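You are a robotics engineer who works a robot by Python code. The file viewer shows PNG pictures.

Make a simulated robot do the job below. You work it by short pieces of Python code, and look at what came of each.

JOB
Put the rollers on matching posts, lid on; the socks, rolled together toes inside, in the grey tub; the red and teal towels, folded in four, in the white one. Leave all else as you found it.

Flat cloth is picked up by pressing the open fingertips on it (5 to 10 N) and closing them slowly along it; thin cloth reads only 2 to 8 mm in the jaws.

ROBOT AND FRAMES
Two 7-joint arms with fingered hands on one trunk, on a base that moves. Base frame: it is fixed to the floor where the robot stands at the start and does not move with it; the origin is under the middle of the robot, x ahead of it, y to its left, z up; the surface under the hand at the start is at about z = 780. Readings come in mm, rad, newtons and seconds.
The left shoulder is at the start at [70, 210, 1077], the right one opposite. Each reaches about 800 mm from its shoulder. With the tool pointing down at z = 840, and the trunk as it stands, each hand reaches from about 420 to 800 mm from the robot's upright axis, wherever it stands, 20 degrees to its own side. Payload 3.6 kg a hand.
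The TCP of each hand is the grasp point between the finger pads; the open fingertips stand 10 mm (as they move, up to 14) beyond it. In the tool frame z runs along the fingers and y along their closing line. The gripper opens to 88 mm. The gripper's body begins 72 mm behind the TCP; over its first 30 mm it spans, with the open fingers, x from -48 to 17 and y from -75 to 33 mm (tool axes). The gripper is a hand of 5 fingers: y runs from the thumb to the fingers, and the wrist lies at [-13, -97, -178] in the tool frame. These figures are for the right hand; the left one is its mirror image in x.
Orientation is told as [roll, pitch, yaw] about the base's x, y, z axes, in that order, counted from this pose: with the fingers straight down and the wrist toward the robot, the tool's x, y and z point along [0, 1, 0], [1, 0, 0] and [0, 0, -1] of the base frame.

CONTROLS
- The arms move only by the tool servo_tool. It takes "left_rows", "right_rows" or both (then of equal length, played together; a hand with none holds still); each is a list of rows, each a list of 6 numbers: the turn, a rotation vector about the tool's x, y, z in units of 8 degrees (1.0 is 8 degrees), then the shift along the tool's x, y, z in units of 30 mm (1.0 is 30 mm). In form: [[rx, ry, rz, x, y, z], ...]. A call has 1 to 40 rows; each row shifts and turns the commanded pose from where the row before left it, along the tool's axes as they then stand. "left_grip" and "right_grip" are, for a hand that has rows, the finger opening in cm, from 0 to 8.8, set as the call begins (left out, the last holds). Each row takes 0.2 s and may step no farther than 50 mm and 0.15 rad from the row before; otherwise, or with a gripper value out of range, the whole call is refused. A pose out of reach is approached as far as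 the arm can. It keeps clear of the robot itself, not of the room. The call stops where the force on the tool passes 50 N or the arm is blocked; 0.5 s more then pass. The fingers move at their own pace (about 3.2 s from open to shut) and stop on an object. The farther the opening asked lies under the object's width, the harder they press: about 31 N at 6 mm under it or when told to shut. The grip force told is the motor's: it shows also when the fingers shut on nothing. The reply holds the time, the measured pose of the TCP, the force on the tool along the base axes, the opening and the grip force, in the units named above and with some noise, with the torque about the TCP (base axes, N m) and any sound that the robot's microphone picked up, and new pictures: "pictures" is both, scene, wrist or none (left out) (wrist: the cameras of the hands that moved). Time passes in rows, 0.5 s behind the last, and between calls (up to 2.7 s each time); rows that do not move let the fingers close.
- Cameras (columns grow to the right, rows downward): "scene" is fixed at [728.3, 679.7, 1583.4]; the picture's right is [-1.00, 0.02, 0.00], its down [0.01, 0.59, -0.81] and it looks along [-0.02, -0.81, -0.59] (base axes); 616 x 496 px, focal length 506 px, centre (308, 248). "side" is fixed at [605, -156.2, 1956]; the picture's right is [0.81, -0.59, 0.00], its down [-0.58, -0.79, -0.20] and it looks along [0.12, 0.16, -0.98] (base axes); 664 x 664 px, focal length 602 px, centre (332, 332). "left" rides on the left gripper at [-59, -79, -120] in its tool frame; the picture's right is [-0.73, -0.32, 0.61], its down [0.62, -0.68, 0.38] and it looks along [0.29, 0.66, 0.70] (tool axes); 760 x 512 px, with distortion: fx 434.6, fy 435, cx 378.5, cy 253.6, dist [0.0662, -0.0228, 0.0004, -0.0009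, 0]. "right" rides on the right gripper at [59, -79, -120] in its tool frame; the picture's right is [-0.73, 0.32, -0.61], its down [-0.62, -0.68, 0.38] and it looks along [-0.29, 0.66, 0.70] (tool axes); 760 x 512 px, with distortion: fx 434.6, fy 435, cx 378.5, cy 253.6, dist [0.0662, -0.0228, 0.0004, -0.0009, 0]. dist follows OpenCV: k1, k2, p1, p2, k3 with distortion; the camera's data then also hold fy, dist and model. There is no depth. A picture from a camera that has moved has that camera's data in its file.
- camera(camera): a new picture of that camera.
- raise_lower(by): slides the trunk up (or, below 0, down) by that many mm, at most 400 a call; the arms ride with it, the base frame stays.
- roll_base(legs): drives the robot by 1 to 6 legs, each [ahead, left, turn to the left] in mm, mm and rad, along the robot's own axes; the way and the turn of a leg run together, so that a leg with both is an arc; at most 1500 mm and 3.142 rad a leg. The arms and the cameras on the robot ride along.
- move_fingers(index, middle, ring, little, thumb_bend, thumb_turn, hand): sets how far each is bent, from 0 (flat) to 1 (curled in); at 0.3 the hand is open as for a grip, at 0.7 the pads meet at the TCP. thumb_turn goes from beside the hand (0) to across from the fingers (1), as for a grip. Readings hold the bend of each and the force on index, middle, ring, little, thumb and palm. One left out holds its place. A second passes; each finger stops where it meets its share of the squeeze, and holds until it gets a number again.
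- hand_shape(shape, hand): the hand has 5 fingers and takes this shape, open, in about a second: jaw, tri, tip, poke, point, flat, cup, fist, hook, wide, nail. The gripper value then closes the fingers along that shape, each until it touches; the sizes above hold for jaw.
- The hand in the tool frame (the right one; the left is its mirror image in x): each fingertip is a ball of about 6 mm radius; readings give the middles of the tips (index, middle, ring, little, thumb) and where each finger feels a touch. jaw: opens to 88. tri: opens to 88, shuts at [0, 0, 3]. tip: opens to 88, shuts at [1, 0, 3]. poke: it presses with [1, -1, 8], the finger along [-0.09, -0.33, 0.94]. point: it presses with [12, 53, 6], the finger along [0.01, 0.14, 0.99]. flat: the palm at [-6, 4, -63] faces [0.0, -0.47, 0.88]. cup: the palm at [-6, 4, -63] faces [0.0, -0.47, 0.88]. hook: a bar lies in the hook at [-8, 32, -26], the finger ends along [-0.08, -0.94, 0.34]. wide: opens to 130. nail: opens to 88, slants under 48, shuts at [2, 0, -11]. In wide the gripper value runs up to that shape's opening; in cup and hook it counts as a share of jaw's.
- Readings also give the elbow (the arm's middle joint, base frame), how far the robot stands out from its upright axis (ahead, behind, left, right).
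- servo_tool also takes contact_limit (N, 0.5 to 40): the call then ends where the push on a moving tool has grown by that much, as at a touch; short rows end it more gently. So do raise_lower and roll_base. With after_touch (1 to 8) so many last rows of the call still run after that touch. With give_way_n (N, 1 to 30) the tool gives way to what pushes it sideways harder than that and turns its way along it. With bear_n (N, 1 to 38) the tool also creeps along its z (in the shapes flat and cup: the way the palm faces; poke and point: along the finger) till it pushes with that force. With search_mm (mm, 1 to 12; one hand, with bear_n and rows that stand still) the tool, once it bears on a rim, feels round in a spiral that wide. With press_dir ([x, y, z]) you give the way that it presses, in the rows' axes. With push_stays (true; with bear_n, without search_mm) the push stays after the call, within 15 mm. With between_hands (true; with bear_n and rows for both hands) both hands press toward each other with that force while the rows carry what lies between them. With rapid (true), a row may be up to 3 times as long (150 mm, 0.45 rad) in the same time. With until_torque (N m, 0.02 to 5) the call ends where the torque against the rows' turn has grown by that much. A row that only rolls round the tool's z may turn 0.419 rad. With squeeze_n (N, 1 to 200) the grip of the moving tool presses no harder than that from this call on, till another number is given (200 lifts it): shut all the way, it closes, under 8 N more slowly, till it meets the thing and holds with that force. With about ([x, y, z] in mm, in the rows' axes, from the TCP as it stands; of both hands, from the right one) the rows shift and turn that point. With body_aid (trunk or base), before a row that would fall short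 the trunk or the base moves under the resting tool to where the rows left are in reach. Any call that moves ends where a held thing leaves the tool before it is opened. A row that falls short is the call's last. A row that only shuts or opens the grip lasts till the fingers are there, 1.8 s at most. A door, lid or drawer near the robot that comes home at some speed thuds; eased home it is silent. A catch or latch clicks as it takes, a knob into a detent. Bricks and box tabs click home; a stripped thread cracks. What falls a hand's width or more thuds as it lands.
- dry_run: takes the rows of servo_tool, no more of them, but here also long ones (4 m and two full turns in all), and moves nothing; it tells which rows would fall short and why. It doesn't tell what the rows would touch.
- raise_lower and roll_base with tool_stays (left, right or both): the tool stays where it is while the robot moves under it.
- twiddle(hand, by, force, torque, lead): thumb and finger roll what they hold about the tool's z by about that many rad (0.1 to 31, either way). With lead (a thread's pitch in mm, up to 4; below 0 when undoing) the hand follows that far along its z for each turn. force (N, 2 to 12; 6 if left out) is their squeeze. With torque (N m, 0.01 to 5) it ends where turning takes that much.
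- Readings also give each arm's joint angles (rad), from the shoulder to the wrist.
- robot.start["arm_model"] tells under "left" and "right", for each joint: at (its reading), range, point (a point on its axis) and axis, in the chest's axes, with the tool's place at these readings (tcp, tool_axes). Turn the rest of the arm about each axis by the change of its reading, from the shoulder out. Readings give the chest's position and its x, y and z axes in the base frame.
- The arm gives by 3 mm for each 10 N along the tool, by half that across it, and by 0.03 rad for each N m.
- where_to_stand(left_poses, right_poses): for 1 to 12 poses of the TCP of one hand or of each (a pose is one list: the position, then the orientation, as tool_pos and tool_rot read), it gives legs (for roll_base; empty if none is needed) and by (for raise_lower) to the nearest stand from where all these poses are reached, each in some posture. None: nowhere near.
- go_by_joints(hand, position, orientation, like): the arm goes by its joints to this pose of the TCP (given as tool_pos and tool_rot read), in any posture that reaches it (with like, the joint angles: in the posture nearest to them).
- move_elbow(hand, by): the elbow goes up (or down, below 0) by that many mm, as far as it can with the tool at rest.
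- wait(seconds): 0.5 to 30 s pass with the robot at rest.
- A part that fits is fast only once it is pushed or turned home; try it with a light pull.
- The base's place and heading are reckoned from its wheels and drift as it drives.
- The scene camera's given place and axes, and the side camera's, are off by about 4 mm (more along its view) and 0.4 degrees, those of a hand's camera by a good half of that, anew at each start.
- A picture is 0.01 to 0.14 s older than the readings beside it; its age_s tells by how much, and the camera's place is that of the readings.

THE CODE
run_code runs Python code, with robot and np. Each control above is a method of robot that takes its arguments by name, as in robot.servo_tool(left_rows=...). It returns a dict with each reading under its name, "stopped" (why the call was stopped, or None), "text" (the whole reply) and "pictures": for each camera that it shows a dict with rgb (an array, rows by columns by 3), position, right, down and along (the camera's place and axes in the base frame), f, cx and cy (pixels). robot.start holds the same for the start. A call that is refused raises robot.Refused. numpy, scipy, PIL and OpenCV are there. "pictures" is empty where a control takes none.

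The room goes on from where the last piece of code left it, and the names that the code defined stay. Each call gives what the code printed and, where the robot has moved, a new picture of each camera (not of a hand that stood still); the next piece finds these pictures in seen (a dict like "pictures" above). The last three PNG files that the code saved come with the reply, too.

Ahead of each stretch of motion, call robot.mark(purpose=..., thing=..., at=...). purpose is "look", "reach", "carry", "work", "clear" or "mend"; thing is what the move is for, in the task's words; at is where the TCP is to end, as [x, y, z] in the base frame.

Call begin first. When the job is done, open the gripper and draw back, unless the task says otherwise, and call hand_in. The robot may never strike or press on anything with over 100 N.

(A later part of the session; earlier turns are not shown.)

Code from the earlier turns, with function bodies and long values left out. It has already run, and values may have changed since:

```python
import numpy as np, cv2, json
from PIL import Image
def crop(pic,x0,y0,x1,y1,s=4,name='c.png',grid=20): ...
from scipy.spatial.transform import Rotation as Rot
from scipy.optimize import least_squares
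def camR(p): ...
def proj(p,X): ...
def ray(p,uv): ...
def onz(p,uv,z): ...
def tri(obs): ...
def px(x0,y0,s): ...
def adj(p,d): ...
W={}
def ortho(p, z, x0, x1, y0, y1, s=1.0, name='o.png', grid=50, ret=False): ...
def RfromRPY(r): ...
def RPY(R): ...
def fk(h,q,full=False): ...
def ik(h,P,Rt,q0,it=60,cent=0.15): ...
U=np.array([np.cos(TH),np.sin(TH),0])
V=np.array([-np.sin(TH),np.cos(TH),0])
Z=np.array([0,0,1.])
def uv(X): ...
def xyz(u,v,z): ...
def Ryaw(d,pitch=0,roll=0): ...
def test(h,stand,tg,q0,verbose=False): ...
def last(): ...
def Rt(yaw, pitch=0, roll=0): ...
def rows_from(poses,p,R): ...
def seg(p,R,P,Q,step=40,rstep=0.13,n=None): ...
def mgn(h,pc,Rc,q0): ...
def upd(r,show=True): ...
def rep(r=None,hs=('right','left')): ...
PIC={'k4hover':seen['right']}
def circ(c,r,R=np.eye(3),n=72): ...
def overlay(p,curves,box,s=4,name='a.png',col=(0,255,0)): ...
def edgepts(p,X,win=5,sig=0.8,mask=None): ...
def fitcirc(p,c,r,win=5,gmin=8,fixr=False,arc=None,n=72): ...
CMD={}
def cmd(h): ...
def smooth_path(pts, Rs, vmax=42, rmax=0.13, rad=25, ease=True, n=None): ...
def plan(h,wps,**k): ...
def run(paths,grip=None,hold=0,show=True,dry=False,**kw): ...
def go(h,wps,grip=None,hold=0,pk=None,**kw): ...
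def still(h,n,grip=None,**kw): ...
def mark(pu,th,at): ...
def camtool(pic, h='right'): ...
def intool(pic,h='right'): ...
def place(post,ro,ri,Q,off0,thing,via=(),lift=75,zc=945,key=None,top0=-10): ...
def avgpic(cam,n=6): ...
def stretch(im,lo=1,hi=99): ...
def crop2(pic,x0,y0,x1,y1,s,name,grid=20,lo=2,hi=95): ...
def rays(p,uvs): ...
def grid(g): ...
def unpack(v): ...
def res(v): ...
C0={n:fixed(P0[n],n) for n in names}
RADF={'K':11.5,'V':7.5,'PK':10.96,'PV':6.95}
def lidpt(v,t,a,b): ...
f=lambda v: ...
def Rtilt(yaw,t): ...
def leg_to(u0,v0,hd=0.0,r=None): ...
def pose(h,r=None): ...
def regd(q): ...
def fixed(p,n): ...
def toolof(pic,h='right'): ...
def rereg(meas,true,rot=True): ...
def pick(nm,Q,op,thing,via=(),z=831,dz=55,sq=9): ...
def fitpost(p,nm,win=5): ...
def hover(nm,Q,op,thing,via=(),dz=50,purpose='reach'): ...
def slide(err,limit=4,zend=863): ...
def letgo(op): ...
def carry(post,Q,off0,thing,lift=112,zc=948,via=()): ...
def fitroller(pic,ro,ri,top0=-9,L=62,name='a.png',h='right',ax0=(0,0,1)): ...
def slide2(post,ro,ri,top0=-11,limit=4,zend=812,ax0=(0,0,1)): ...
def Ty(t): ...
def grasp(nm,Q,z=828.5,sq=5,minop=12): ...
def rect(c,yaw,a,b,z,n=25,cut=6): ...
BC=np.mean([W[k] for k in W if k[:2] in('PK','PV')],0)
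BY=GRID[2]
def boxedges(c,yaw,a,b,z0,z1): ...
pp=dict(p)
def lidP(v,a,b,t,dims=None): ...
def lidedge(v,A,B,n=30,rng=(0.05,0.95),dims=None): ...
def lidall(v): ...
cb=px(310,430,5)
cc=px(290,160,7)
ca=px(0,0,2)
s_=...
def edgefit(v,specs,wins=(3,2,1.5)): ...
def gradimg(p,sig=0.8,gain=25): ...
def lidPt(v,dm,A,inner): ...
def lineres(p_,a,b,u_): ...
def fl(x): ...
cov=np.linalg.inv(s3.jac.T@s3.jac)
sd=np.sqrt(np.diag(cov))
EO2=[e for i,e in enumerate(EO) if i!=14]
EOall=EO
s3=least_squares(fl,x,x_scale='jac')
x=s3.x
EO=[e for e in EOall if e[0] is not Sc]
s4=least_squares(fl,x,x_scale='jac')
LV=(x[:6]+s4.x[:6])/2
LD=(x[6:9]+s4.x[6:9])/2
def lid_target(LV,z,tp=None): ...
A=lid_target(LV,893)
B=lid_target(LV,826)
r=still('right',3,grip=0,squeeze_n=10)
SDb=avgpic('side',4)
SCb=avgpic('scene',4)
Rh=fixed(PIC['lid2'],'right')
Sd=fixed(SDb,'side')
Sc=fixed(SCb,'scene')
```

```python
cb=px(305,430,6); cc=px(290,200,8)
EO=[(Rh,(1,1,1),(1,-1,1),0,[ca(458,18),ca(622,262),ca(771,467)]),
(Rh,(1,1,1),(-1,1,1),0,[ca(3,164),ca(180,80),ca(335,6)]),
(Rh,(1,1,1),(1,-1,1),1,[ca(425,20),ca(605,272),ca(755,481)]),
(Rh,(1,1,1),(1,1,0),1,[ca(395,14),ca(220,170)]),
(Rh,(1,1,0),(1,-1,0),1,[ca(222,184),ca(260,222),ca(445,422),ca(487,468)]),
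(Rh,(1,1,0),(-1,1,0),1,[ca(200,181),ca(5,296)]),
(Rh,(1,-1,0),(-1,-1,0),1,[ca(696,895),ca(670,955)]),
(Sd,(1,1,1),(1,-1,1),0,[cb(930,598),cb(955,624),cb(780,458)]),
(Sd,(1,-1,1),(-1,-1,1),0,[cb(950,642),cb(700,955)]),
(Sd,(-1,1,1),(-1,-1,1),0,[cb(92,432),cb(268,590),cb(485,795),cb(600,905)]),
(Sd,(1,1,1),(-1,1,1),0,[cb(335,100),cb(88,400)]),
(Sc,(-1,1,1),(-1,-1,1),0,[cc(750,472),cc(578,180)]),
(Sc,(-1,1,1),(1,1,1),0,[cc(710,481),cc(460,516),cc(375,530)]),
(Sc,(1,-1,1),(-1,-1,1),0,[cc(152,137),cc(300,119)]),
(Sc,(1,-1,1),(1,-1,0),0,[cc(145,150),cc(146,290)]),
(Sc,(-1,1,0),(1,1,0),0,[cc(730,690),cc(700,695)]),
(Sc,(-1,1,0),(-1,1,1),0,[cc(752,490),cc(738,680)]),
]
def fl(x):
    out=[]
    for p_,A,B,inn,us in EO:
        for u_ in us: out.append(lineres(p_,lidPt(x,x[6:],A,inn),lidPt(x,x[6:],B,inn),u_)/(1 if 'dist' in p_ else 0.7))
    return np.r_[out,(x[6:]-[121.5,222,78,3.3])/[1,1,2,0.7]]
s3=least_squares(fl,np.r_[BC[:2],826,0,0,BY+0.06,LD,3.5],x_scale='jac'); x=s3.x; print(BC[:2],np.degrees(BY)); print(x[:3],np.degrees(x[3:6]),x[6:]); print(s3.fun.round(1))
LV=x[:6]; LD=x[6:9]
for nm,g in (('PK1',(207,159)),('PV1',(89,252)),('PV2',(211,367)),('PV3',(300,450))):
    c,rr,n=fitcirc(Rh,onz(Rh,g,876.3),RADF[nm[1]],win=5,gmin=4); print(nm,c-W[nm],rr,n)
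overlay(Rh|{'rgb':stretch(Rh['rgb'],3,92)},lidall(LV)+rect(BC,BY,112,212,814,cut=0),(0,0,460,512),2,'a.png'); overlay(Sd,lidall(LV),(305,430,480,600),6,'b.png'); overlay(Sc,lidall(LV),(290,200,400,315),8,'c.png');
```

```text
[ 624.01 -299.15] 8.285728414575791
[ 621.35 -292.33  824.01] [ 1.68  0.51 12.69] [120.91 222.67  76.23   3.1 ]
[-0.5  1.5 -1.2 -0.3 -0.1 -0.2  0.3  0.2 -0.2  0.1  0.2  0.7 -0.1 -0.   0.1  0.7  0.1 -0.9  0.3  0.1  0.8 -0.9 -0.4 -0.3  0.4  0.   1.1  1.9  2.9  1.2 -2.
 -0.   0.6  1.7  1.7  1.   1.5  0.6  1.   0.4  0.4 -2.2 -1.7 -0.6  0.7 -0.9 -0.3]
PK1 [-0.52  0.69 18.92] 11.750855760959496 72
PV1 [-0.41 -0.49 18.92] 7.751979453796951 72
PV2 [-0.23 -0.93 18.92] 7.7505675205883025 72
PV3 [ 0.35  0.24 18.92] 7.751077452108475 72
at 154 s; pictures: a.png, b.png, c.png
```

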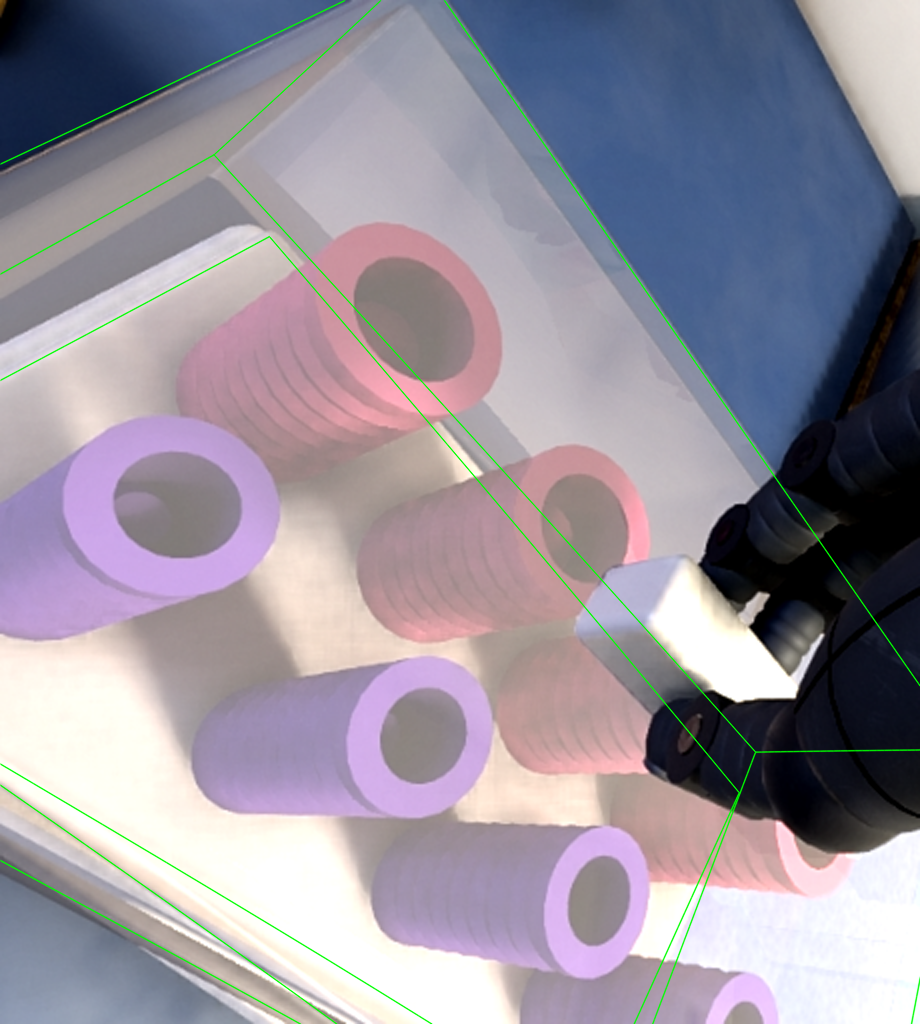

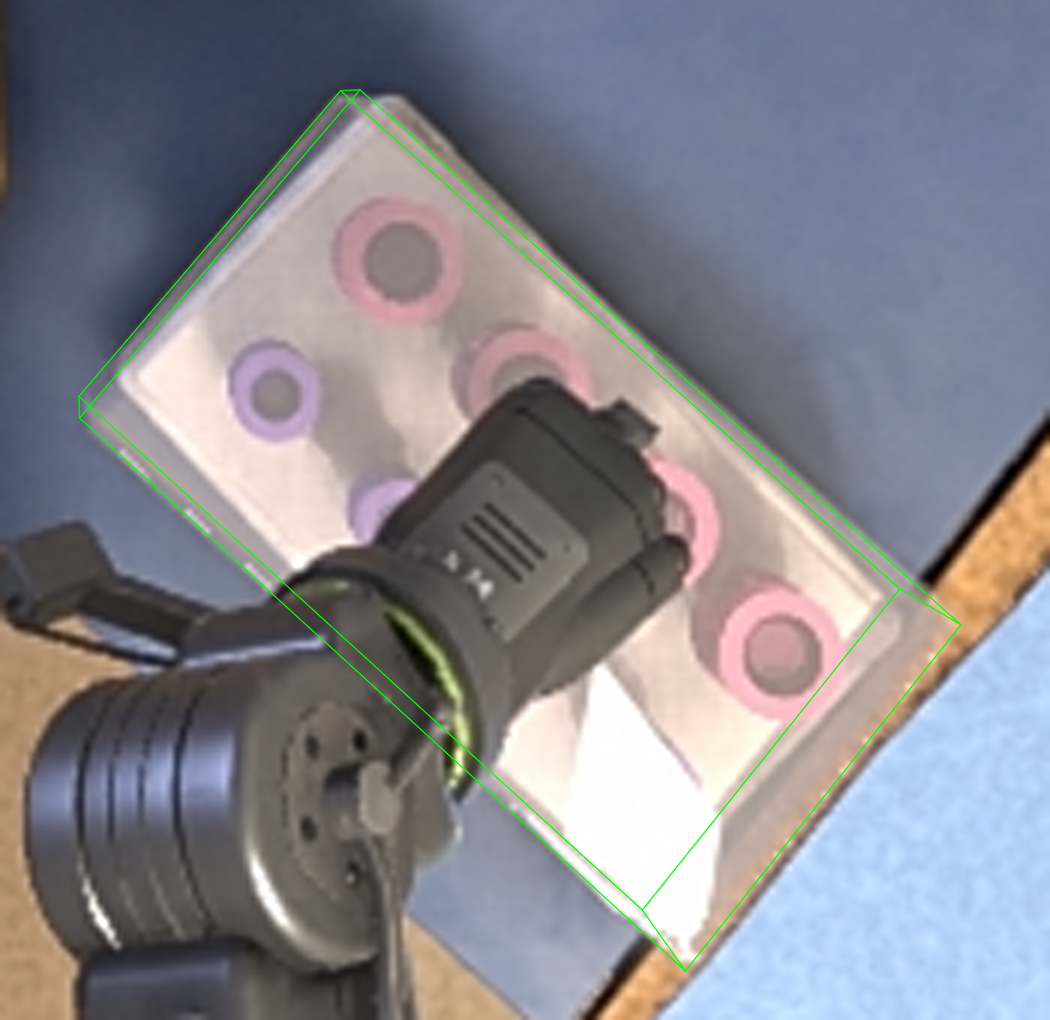

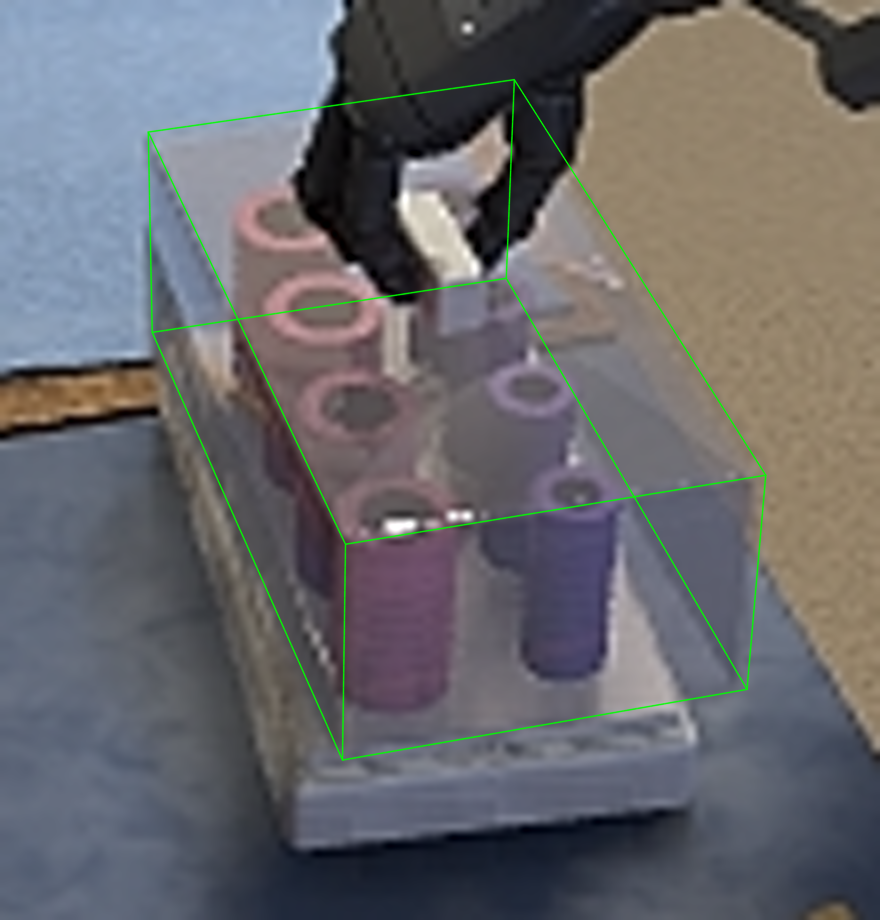

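```python
LV[5]-=np.radians(0.3)
tp=toolof(PIC['lid2']); CMD['right']=tp
A=lid_target(LV,820,tp); 
r=go('right',[A],pk=dict(n=3),hold=1); print(r['right_fingertips'])
PIC['lid3']=avgpic('right',6); SDb=avgpic('side',4); SCb=avgpic('scene',4)
Rh=fixed(PIC['lid3'],'right'); Sd=fixed(SDb,'side'); Sc=fixed(SCb,'scene')
LVg=np.r_[BC[:2],820,0,0,BY]
def inner(v):
    dm=np.r_[LD,3.2]; E=[]
    for A_,B_ in (((1,1,0),(1,-1,0)),((1,1,0),(-1,1,0)),((1,-1,0),(-1,-1,0)),((-1,1,0),(-1,-1,0)),((1,1,0),(1,1,1)),((1,1,1),(1,-1,1))):
        a=lidPt(v,dm,A_,1); b=lidPt(v,dm,B_,1); E.append(a+np.outer(np.linspace(0,1,40),b-a))
    return E
overlay(gradimg(Rh,0.8,18),inner(LVg),(0,0,460,512),2,'a.png'); overlay(Sd,lidall(LVg),(305,430,480,600),6,'b.png'); overlay(Sc,lidall(LVg),(290,200,400,315),8,'c.png');
```

```text
err right [-0.1 -0.3  0.2] [0.2 0.1 0.1] rows 4
t 154.9 stopped None
  right uv [ 539.8 -435.   912.6] rpyT [-17.2   0.6  -4.7] F [-1.4, 0.7, -1.4] open 9.2 gf 9.9 ff [5.8, 3.8, 0.1, 0.0, 9.5, 0.0]
  >> ["right joints allow a turn about the tool's z of: [0.524, -1.92]"]
[[8.0, 9.5, 3.9], [-8.0, 11.1, 3.4], [-21.0, -2.8, -56.2], [-31.2, -4.1, -59.0], [0.9, -12.9, 2.8]]
at 155 s; pictures: scene, right, side, a.png, b.png, c.png
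```

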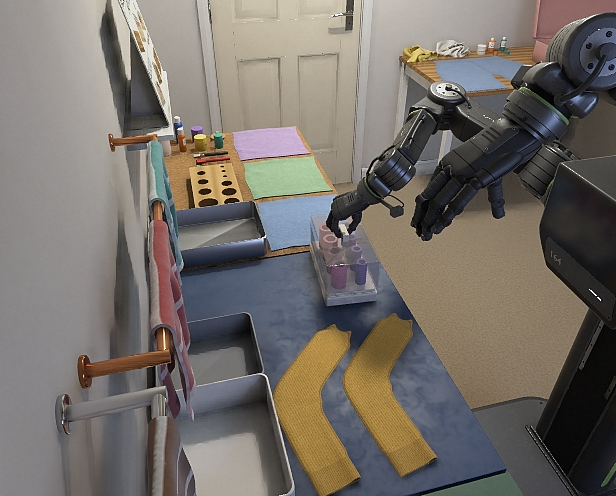

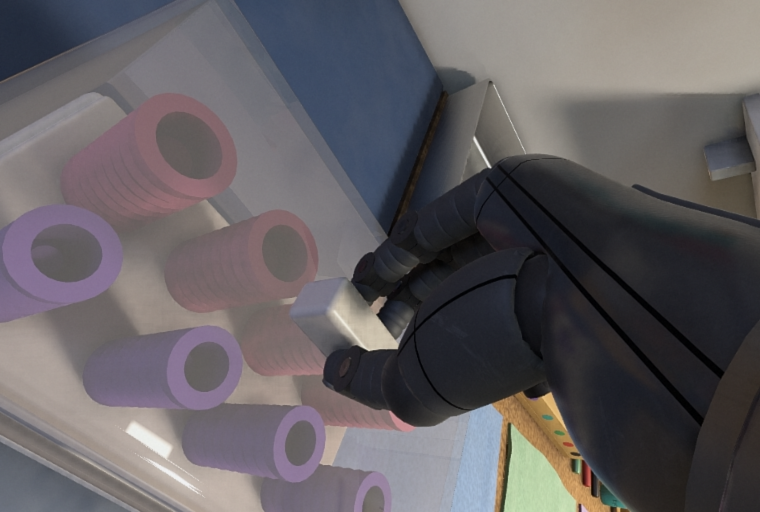

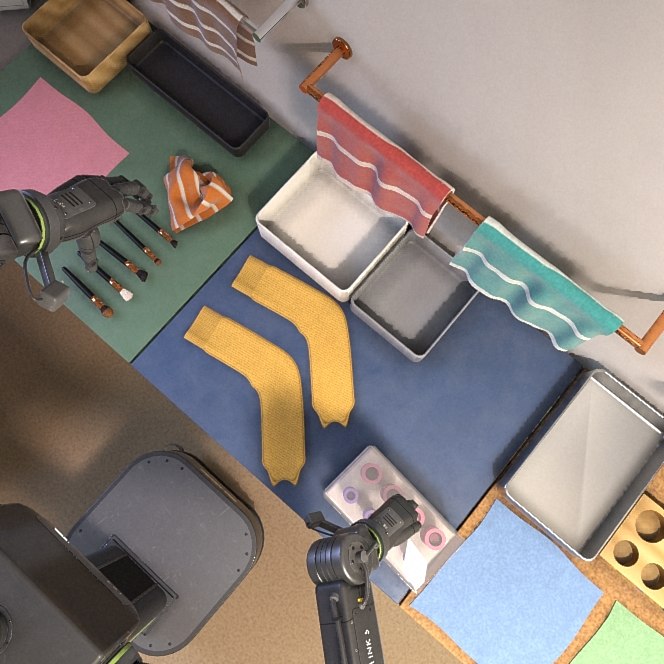

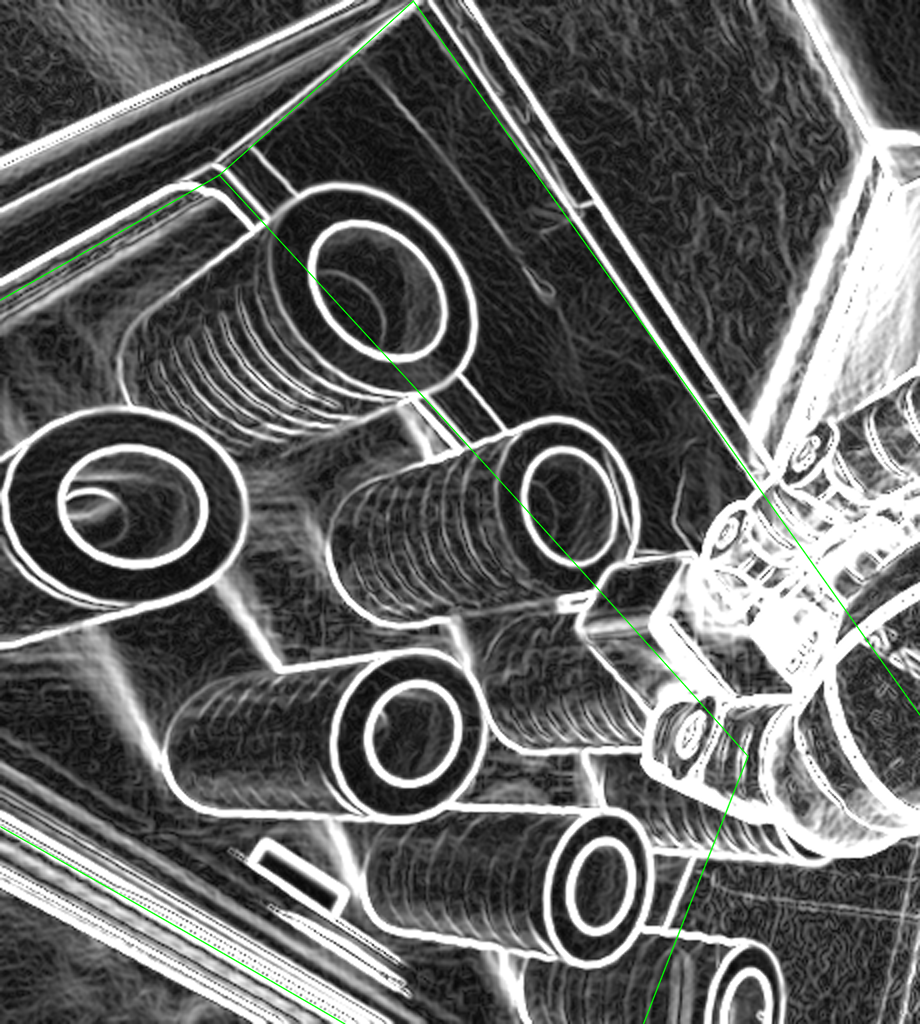

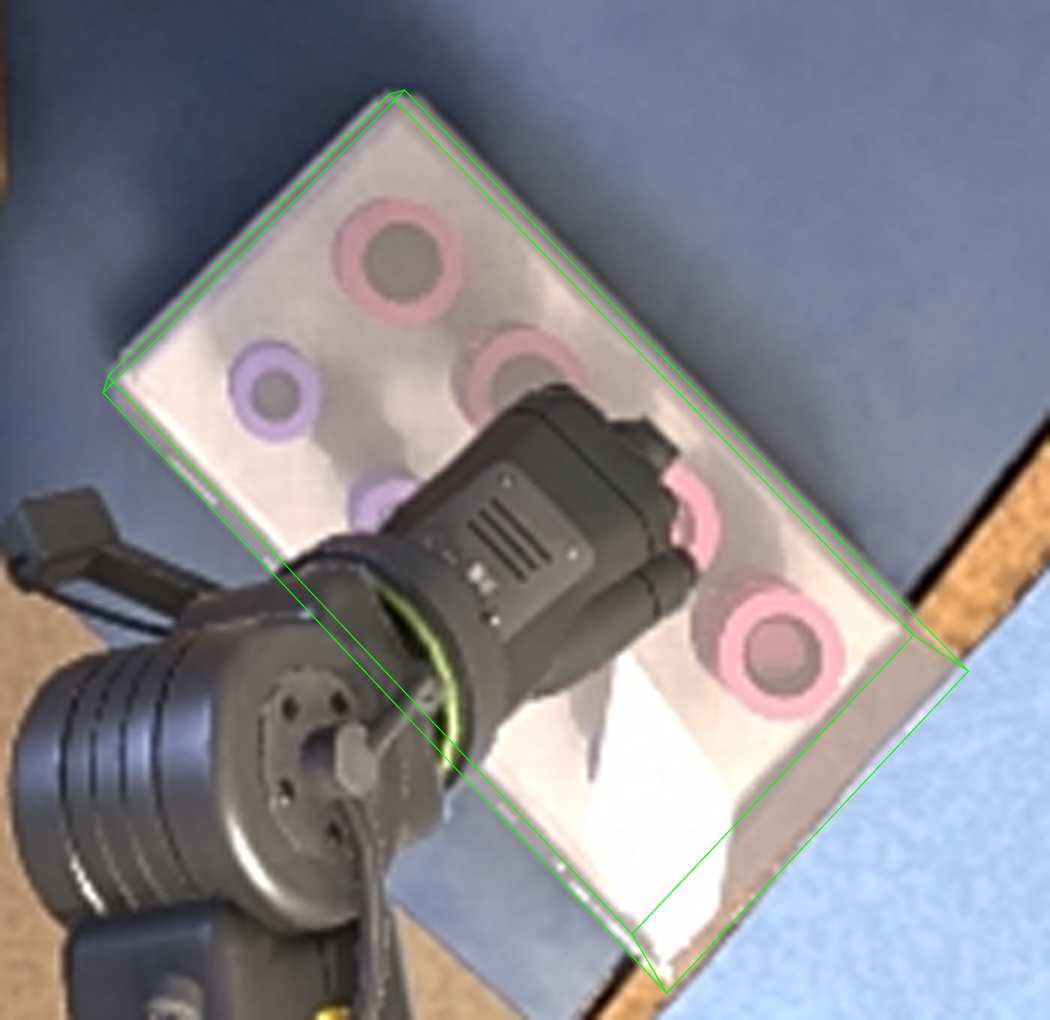

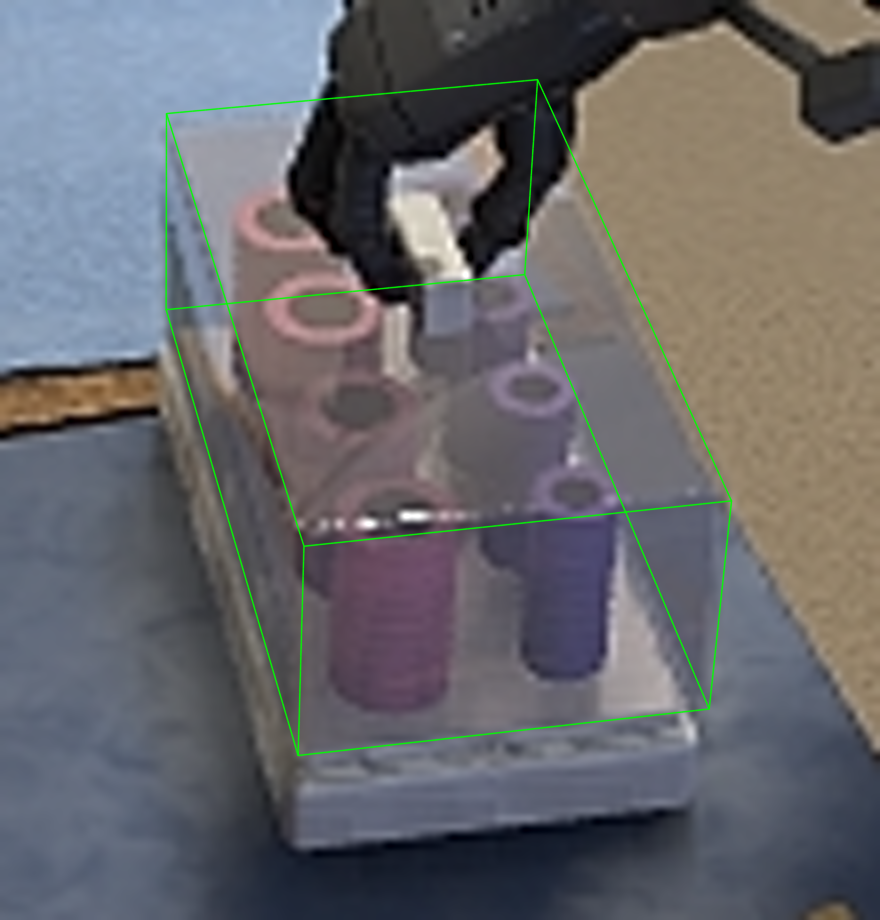

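```python
EO=[(Rh,(1,1,1),(1,-1,1),0,[ca(470,5),ca(593,204),ca(768,462)]),
(Rh,(1,1,1),(-1,1,1),0,[ca(3,160),ca(345,3)]),
(Rh,(1,1,1),(1,-1,1),1,[ca(432,5),ca(578,212),ca(757,472)]),
(Rh,(1,1,1),(1,1,0),1,[ca(400,8),ca(222,160)]),
(Rh,(1,1,0),(1,-1,0),1,[ca(225,172),ca(265,216),ca(420,398),ca(463,445)]),
(Rh,(1,1,0),(-1,1,0),1,[ca(205,168),ca(5,281)]),
(Rh,(1,-1,0),(-1,-1,0),1,[ca(695,862),ca(667,925)]),
(Sd,(1,1,1),(1,-1,1),0,[cb(420,96),cb(900,603),cb(955,663)]),
(Sd,(1,-1,1),(-1,-1,1),0,[cb(952,678),cb(675,970)]),
(Sd,(-1,1,1),(-1,-1,1),0,[cb(112,395),cb(275,570),cb(560,878),cb(650,975)]),
(Sd,(1,1,1),(-1,1,1),0,[cb(385,95),cb(112,365)]),
(Sc,(-1,1,1),(-1,-1,1),0,[cc(722,483),cc(575,190)]),
(Sc,(-1,1,1),(1,1,1),0,[cc(690,493),cc(410,515),cc(320,524)]),
(Sc,(1,-1,1),(-1,-1,1),0,[cc(175,129),cc(300,119)]),
]
s3=least_squares(fl,np.r_[LVg,LD,3.2],x_scale='jac'); x=s3.x; print(BC[:2],np.degrees(BY)); print(x[:3],np.degrees(x[3:6]),x[6:]); print(s3.fun.round(1))
overlay(gradimg(Rh,0.8,18),inner(x[:6]),(0,0,460,512),2,'a.png'); overlay(Sc,lidall(x[:6]),(290,200,400,315),8,'c.png');
```

```text
[ 624.01 -299.15] 8.285728414575791
[ 623.52 -296.99  819.27] [1.3  0.62 8.12] [120.5  221.33  77.56   2.71]
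[-1.5  1.3 -0.8 -1.3 -0.8  2.  -0.2 -1.8  0.9 -0.2 -0.7 -0.9  1.5  1.1  0.7 -0.1 -1.1  0.2 -0.9  0.4  0.8  0.3  0.7 -0.3 -0.2  0.3  0.4  2.8  3.2 -0.4 -1.8
  0.3  2.   2.2  1.4  1.8 -1.  -0.7 -0.2 -0.8]
at 155 s; pictures: a.png, c.png
```

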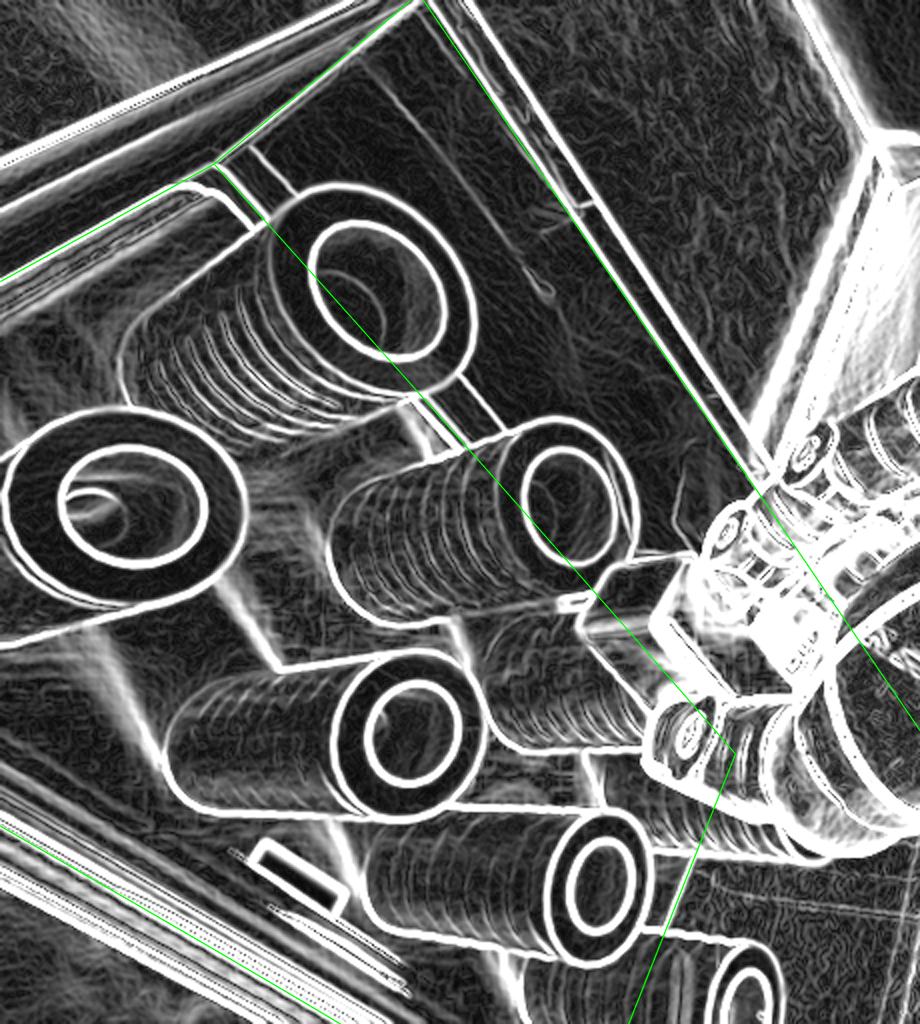

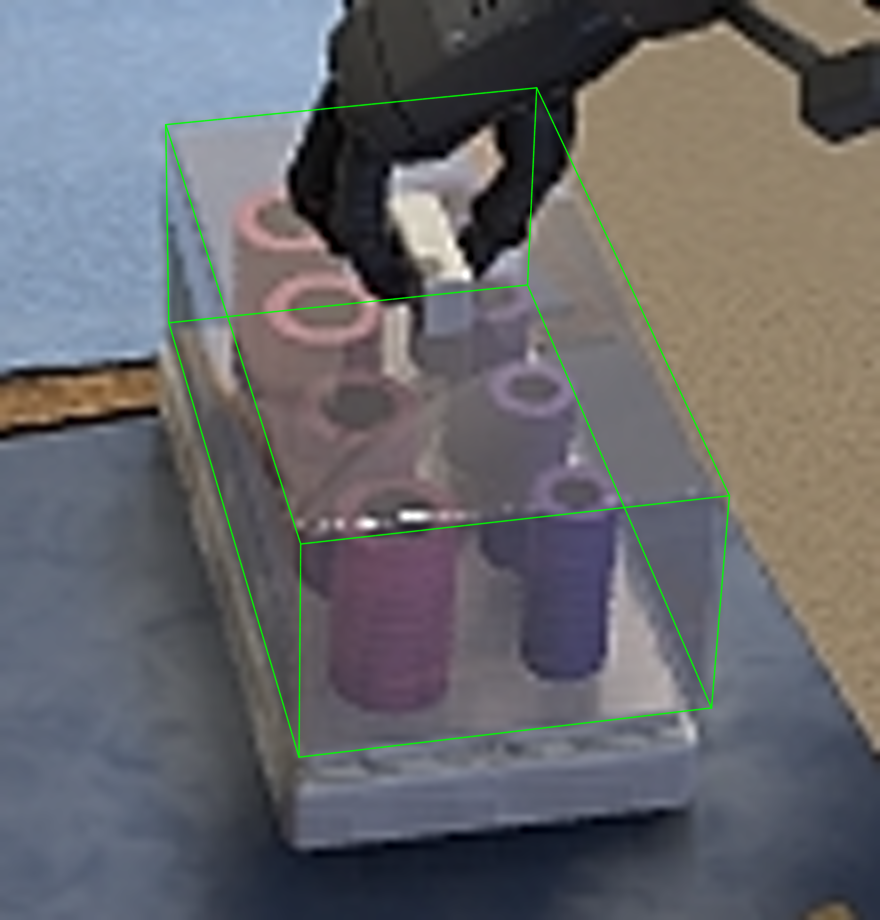

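```python
LV=x[:6]; tp=toolof(PIC['lid3']); CMD['right']=tp
r=run({'right':[lid_target(LV,z,tp) for z in (818,816,813,810,807,804,801)]},contact_limit=4.5); print(r['right_fingertips'],r['right_moment'])
print('lid bottom by hand',pose('right')[0][2]-lid_target(LV,0,tp)[0][2])
```

```text
err right [0.3 0.5 9.5] [-0.1  0.  -0.3] rows 7
t 156.7 stopped stopped in row 7 (right hand): the force on the tool changed by as much as was asked; the commanded pose now lies on the row's line, as far along as the tool got
  right uv [ 539.4 -434.5  903.8] rpyT [-18.7   0.   -5. ] F [-1.1, 1.0, 0.7] open 10.2 gf 9.4 ff [6.5, 3.2, 0.0, 0.0, 9.6, 0.0]
  >> ["right joints allow a turn about the tool's z of: [0.349, -2.094]", "stopped in row 7 (right hand): the force on the tool changed by as much as was asked; the commanded pose now lies on the row's line, as far along as the tool got"]
[[8.0, 9.5, 3.9], [-8.0, 11.1, 3.4], [-21.0, -2.8, -56.2], [-31.2, -4.1, -59.0], [1.1, -13.4, 3.0]] [-0.03, -0.14, -0.03]
lid bottom by hand 810.501429246697
at 157 s; pictures: scene, right, side
```

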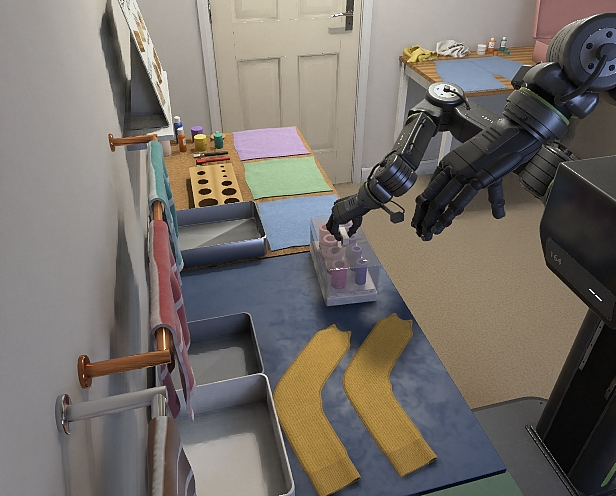

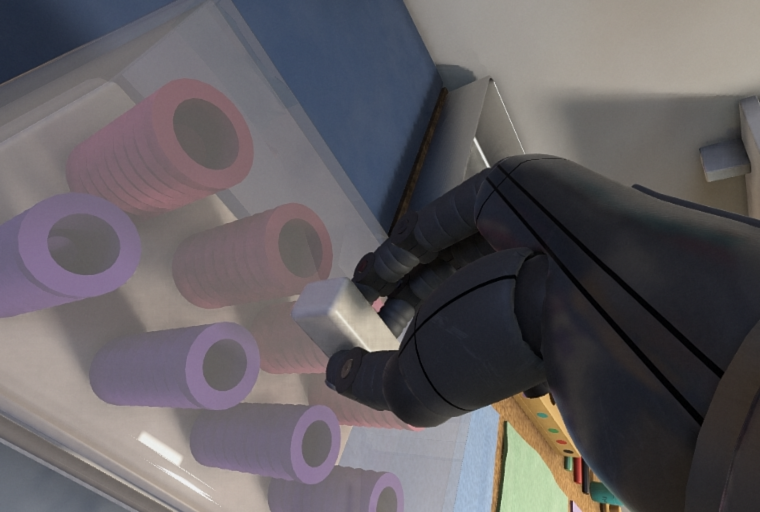

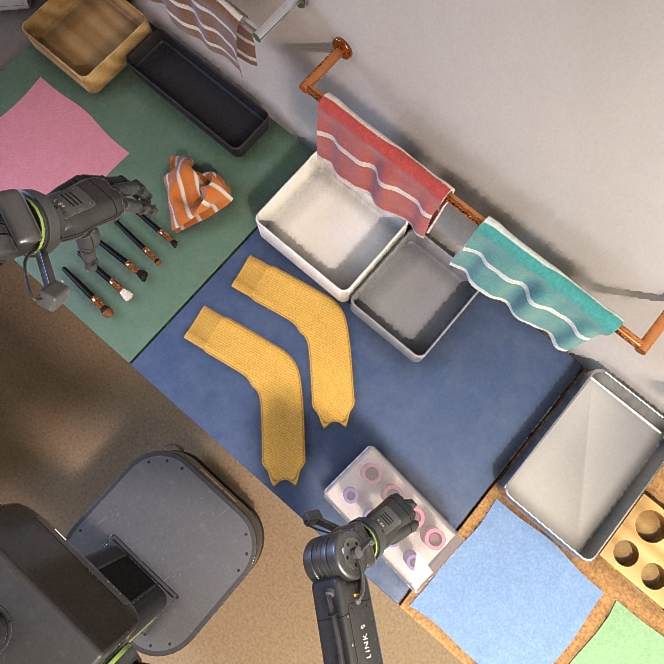

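```python
z0=pose('right')[0][2]; mark('work','lid',pose('right')[0])
Q=pose('right')[1]
r=still('right',6,bear_n=12,press_dir=[float(v_) for v_ in Q.T@(-Z)]); print(r['right_fingertips'],r['right_moment'],pose('right')[0][2]-z0)
PIC['lid4']=avgpic('right',6); SCb=avgpic('scene',6); Rh=fixed(PIC['lid4'],'right'); Sc=fixed(SCb,'scene')
overlay(gradimg(Rh,0.8,18),inner(np.r_[BC[:2],808,0,0,BY]),(0,0,460,512),2,'a.png'); crop2(SCb,290,200,400,315,8,'c.png',10,2,99)
```

```text
err right [ 0.2  0.8 -1.3] [ 0.  -0.3  0. ] rows 6
t 158.1 stopped None
  right uv [ 539.7 -433.7  902.5] rpyT [-18.7  -0.3  -5. ] F [0.0, 0.2, 10.2] open 10.9 gf 9.7 ff [9.5, 3.4, 0.1, 0.0, 10.6, 0.1]
  >> ["right joints allow a turn about the tool's z of: [0.349, -2.094]"]
[[7.0, 10.2, 3.6], [-8.0, 11.1, 3.4], [-21.0, -2.8, -56.2], [-31.2, -4.1, -59.0], [-1.8, -13.4, 3.5]] [0.01, -0.14, -0.03] -1.2999999999999545
at 158 s; pictures: scene, side, a.png, c.png
```

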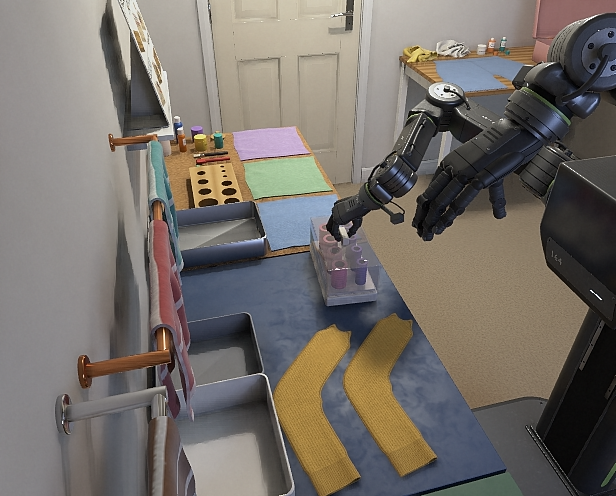

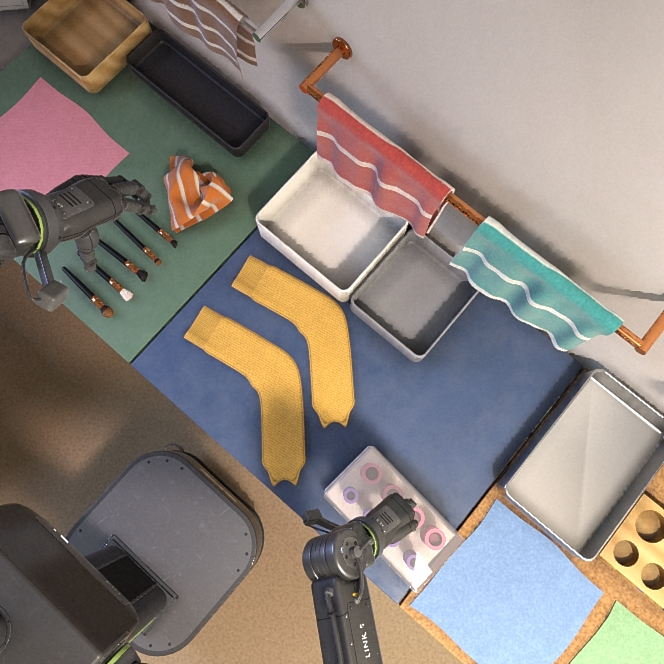

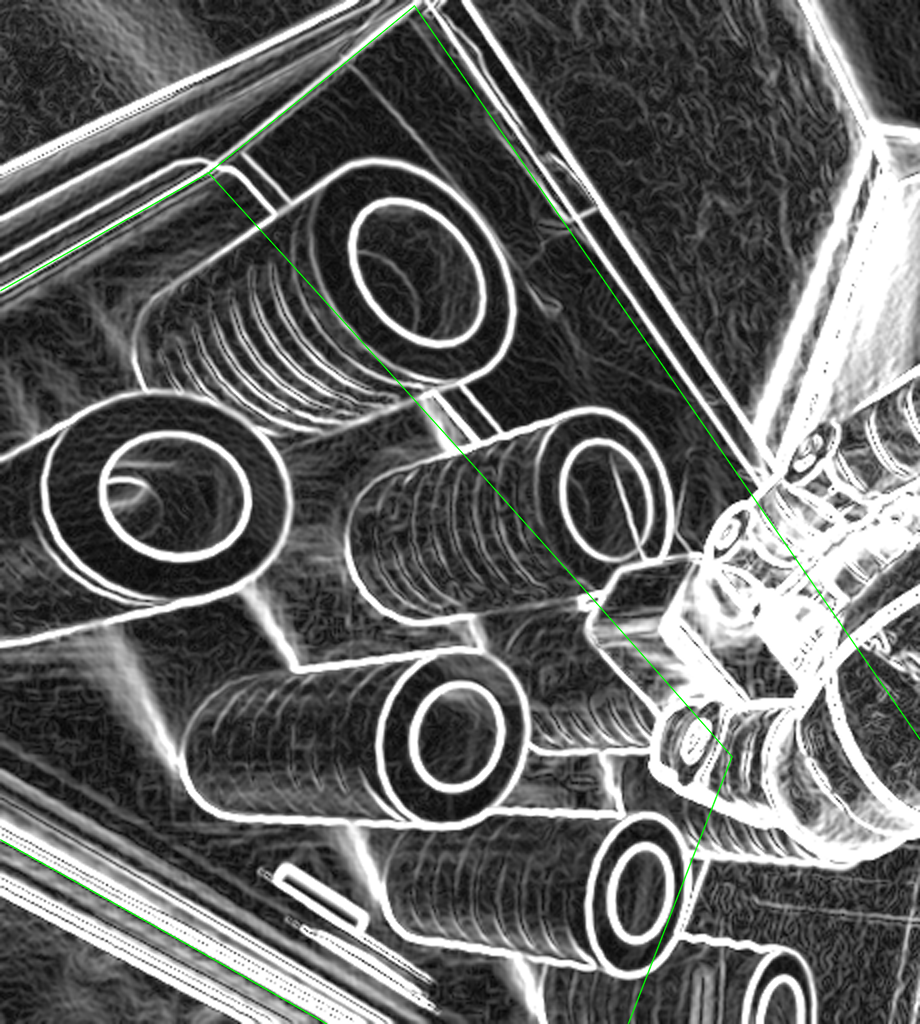

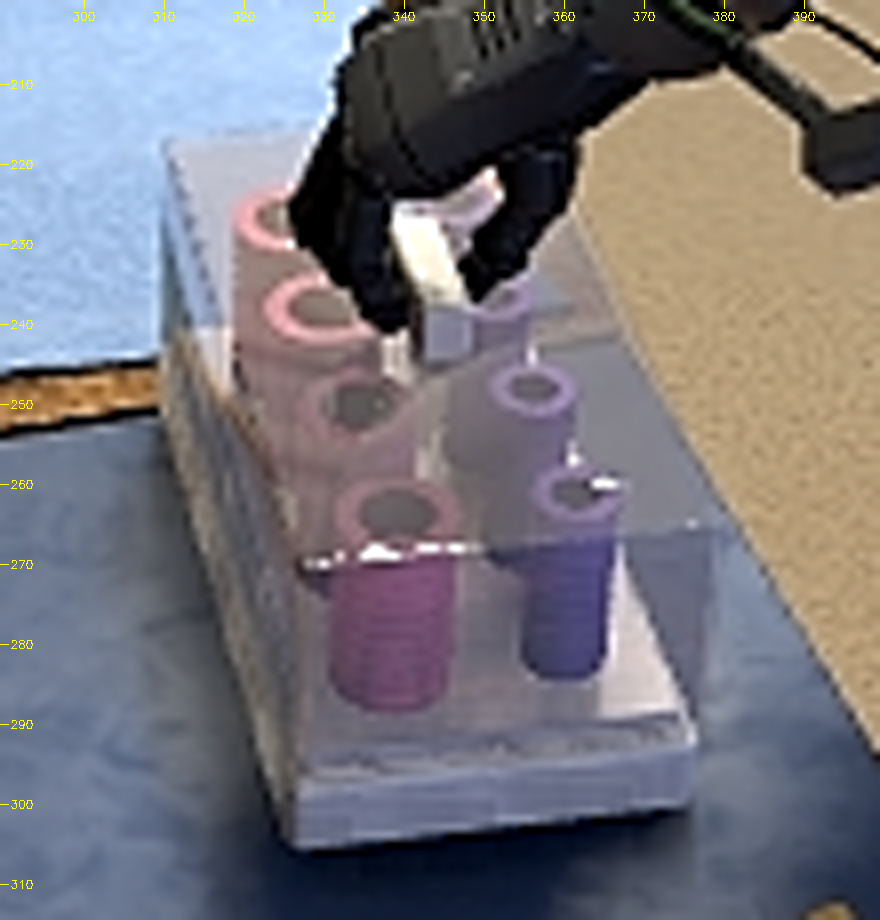

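```python
CMD['right']=None; a,Q=cmd('right'); mark('clear','lid',a+[0,0,50])
run({'right':[(a+[0,0,1.5],Q)]},grip=40,hold=3,show=False)
r=go('right',[(a+[0,0,35],Q),(xyz(600,-290,950),Rt(30))],grip=60,pk=dict(rad=25))
def orthoT(p,z,u0,u1,v0,v1,s=2.0,name='a.png',grid=50,draw=None):
    us=np.arange(u1,u0,-1/s); vs=np.arange(v1,v0,-1/s); VV,UU=np.meshgrid(vs,us)
    X=np.outer(UU.ravel(),U)+np.outer(VV.ravel(),V)+[0,0,z]; q=proj(p,X).astype(np.float32)
    im=cv2.remap(np.ascontiguousarray(np.clip(p['rgb'],0,255)).astype(np.uint8),q[:,0].reshape(UU.shape),q[:,1].reshape(UU.shape),cv2.INTER_CUBIC)
    raw=im.copy()
    if grid:
        ov=im.copy(); gu=range(int(np.ceil(u0/grid))*grid,int(u1),grid); gv=range(int(np.ceil(v0/grid))*grid,int(v1),grid)
        for x in gu: Y=int((u1-x)*s); cv2.line(ov,(0,Y),(im.shape[1],Y),(255,255,255),1)
        for y in gv: X_=int((v1-y)*s); cv2.line(ov,(X_,0),(X_,im.shape[0]),(255,255,255),1)
        im=cv2.addWeighted(im,0.78,ov,0.22,0)
        for x in gu: cv2.putText(im,str(x),(2,int((u1-x)*s)-2),cv2.FONT_HERSHEY_SIMPLEX,0.45,(255,255,255),1)
        for y in gv: cv2.putText(im,str(y),(int((v1-y)*s)-14,13),cv2.FONT_HERSHEY_SIMPLEX,0.45,(255,255,255),1)
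    for a_,b_ in (draw or []): cv2.circle(im,(int((v1-b_)*s),int((u1-a_)*s)),4,(255,0,0),-1)
    if name: Image.fromarray(im).save(name)
    return raw
SDb=avgpic('side',4); SCb=avgpic('scene',6); Sd=fixed(SDb,'side'); Sc=fixed(SCb,'scene')
_=orthoT(C0['side'],783,400,830,-360,160,2.2,'a.png')
LVg=np.r_[BC[:2],808.5,0,0,BY]; LD=np.array([121,221.5,78.5])
overlay(Sd,lidall(LVg),(305,430,480,600),6,'b.png'); overlay(Sc,lidall(LVg),(290,200,400,315),8,'c.png');
```

```text
err right [-0.8 -0.8 -4.2] [-0.   0.2  0.5] rows 8
t 161.7 stopped None
  right uv [ 599.  -290.6  945.8] rpyT [ 0.1  0.2 30.5] F [-0.3, -0.5, 0.0] open 58.7 gf 0.0 ff [0.0, 0.0, 0.0, 0.0, 0.0, 0.0]
  >> ["right joints allow a turn about the tool's z of: [1.92, -1.396]"]
at 162 s; pictures: scene, right, side, a.png, b.png, c.png
```

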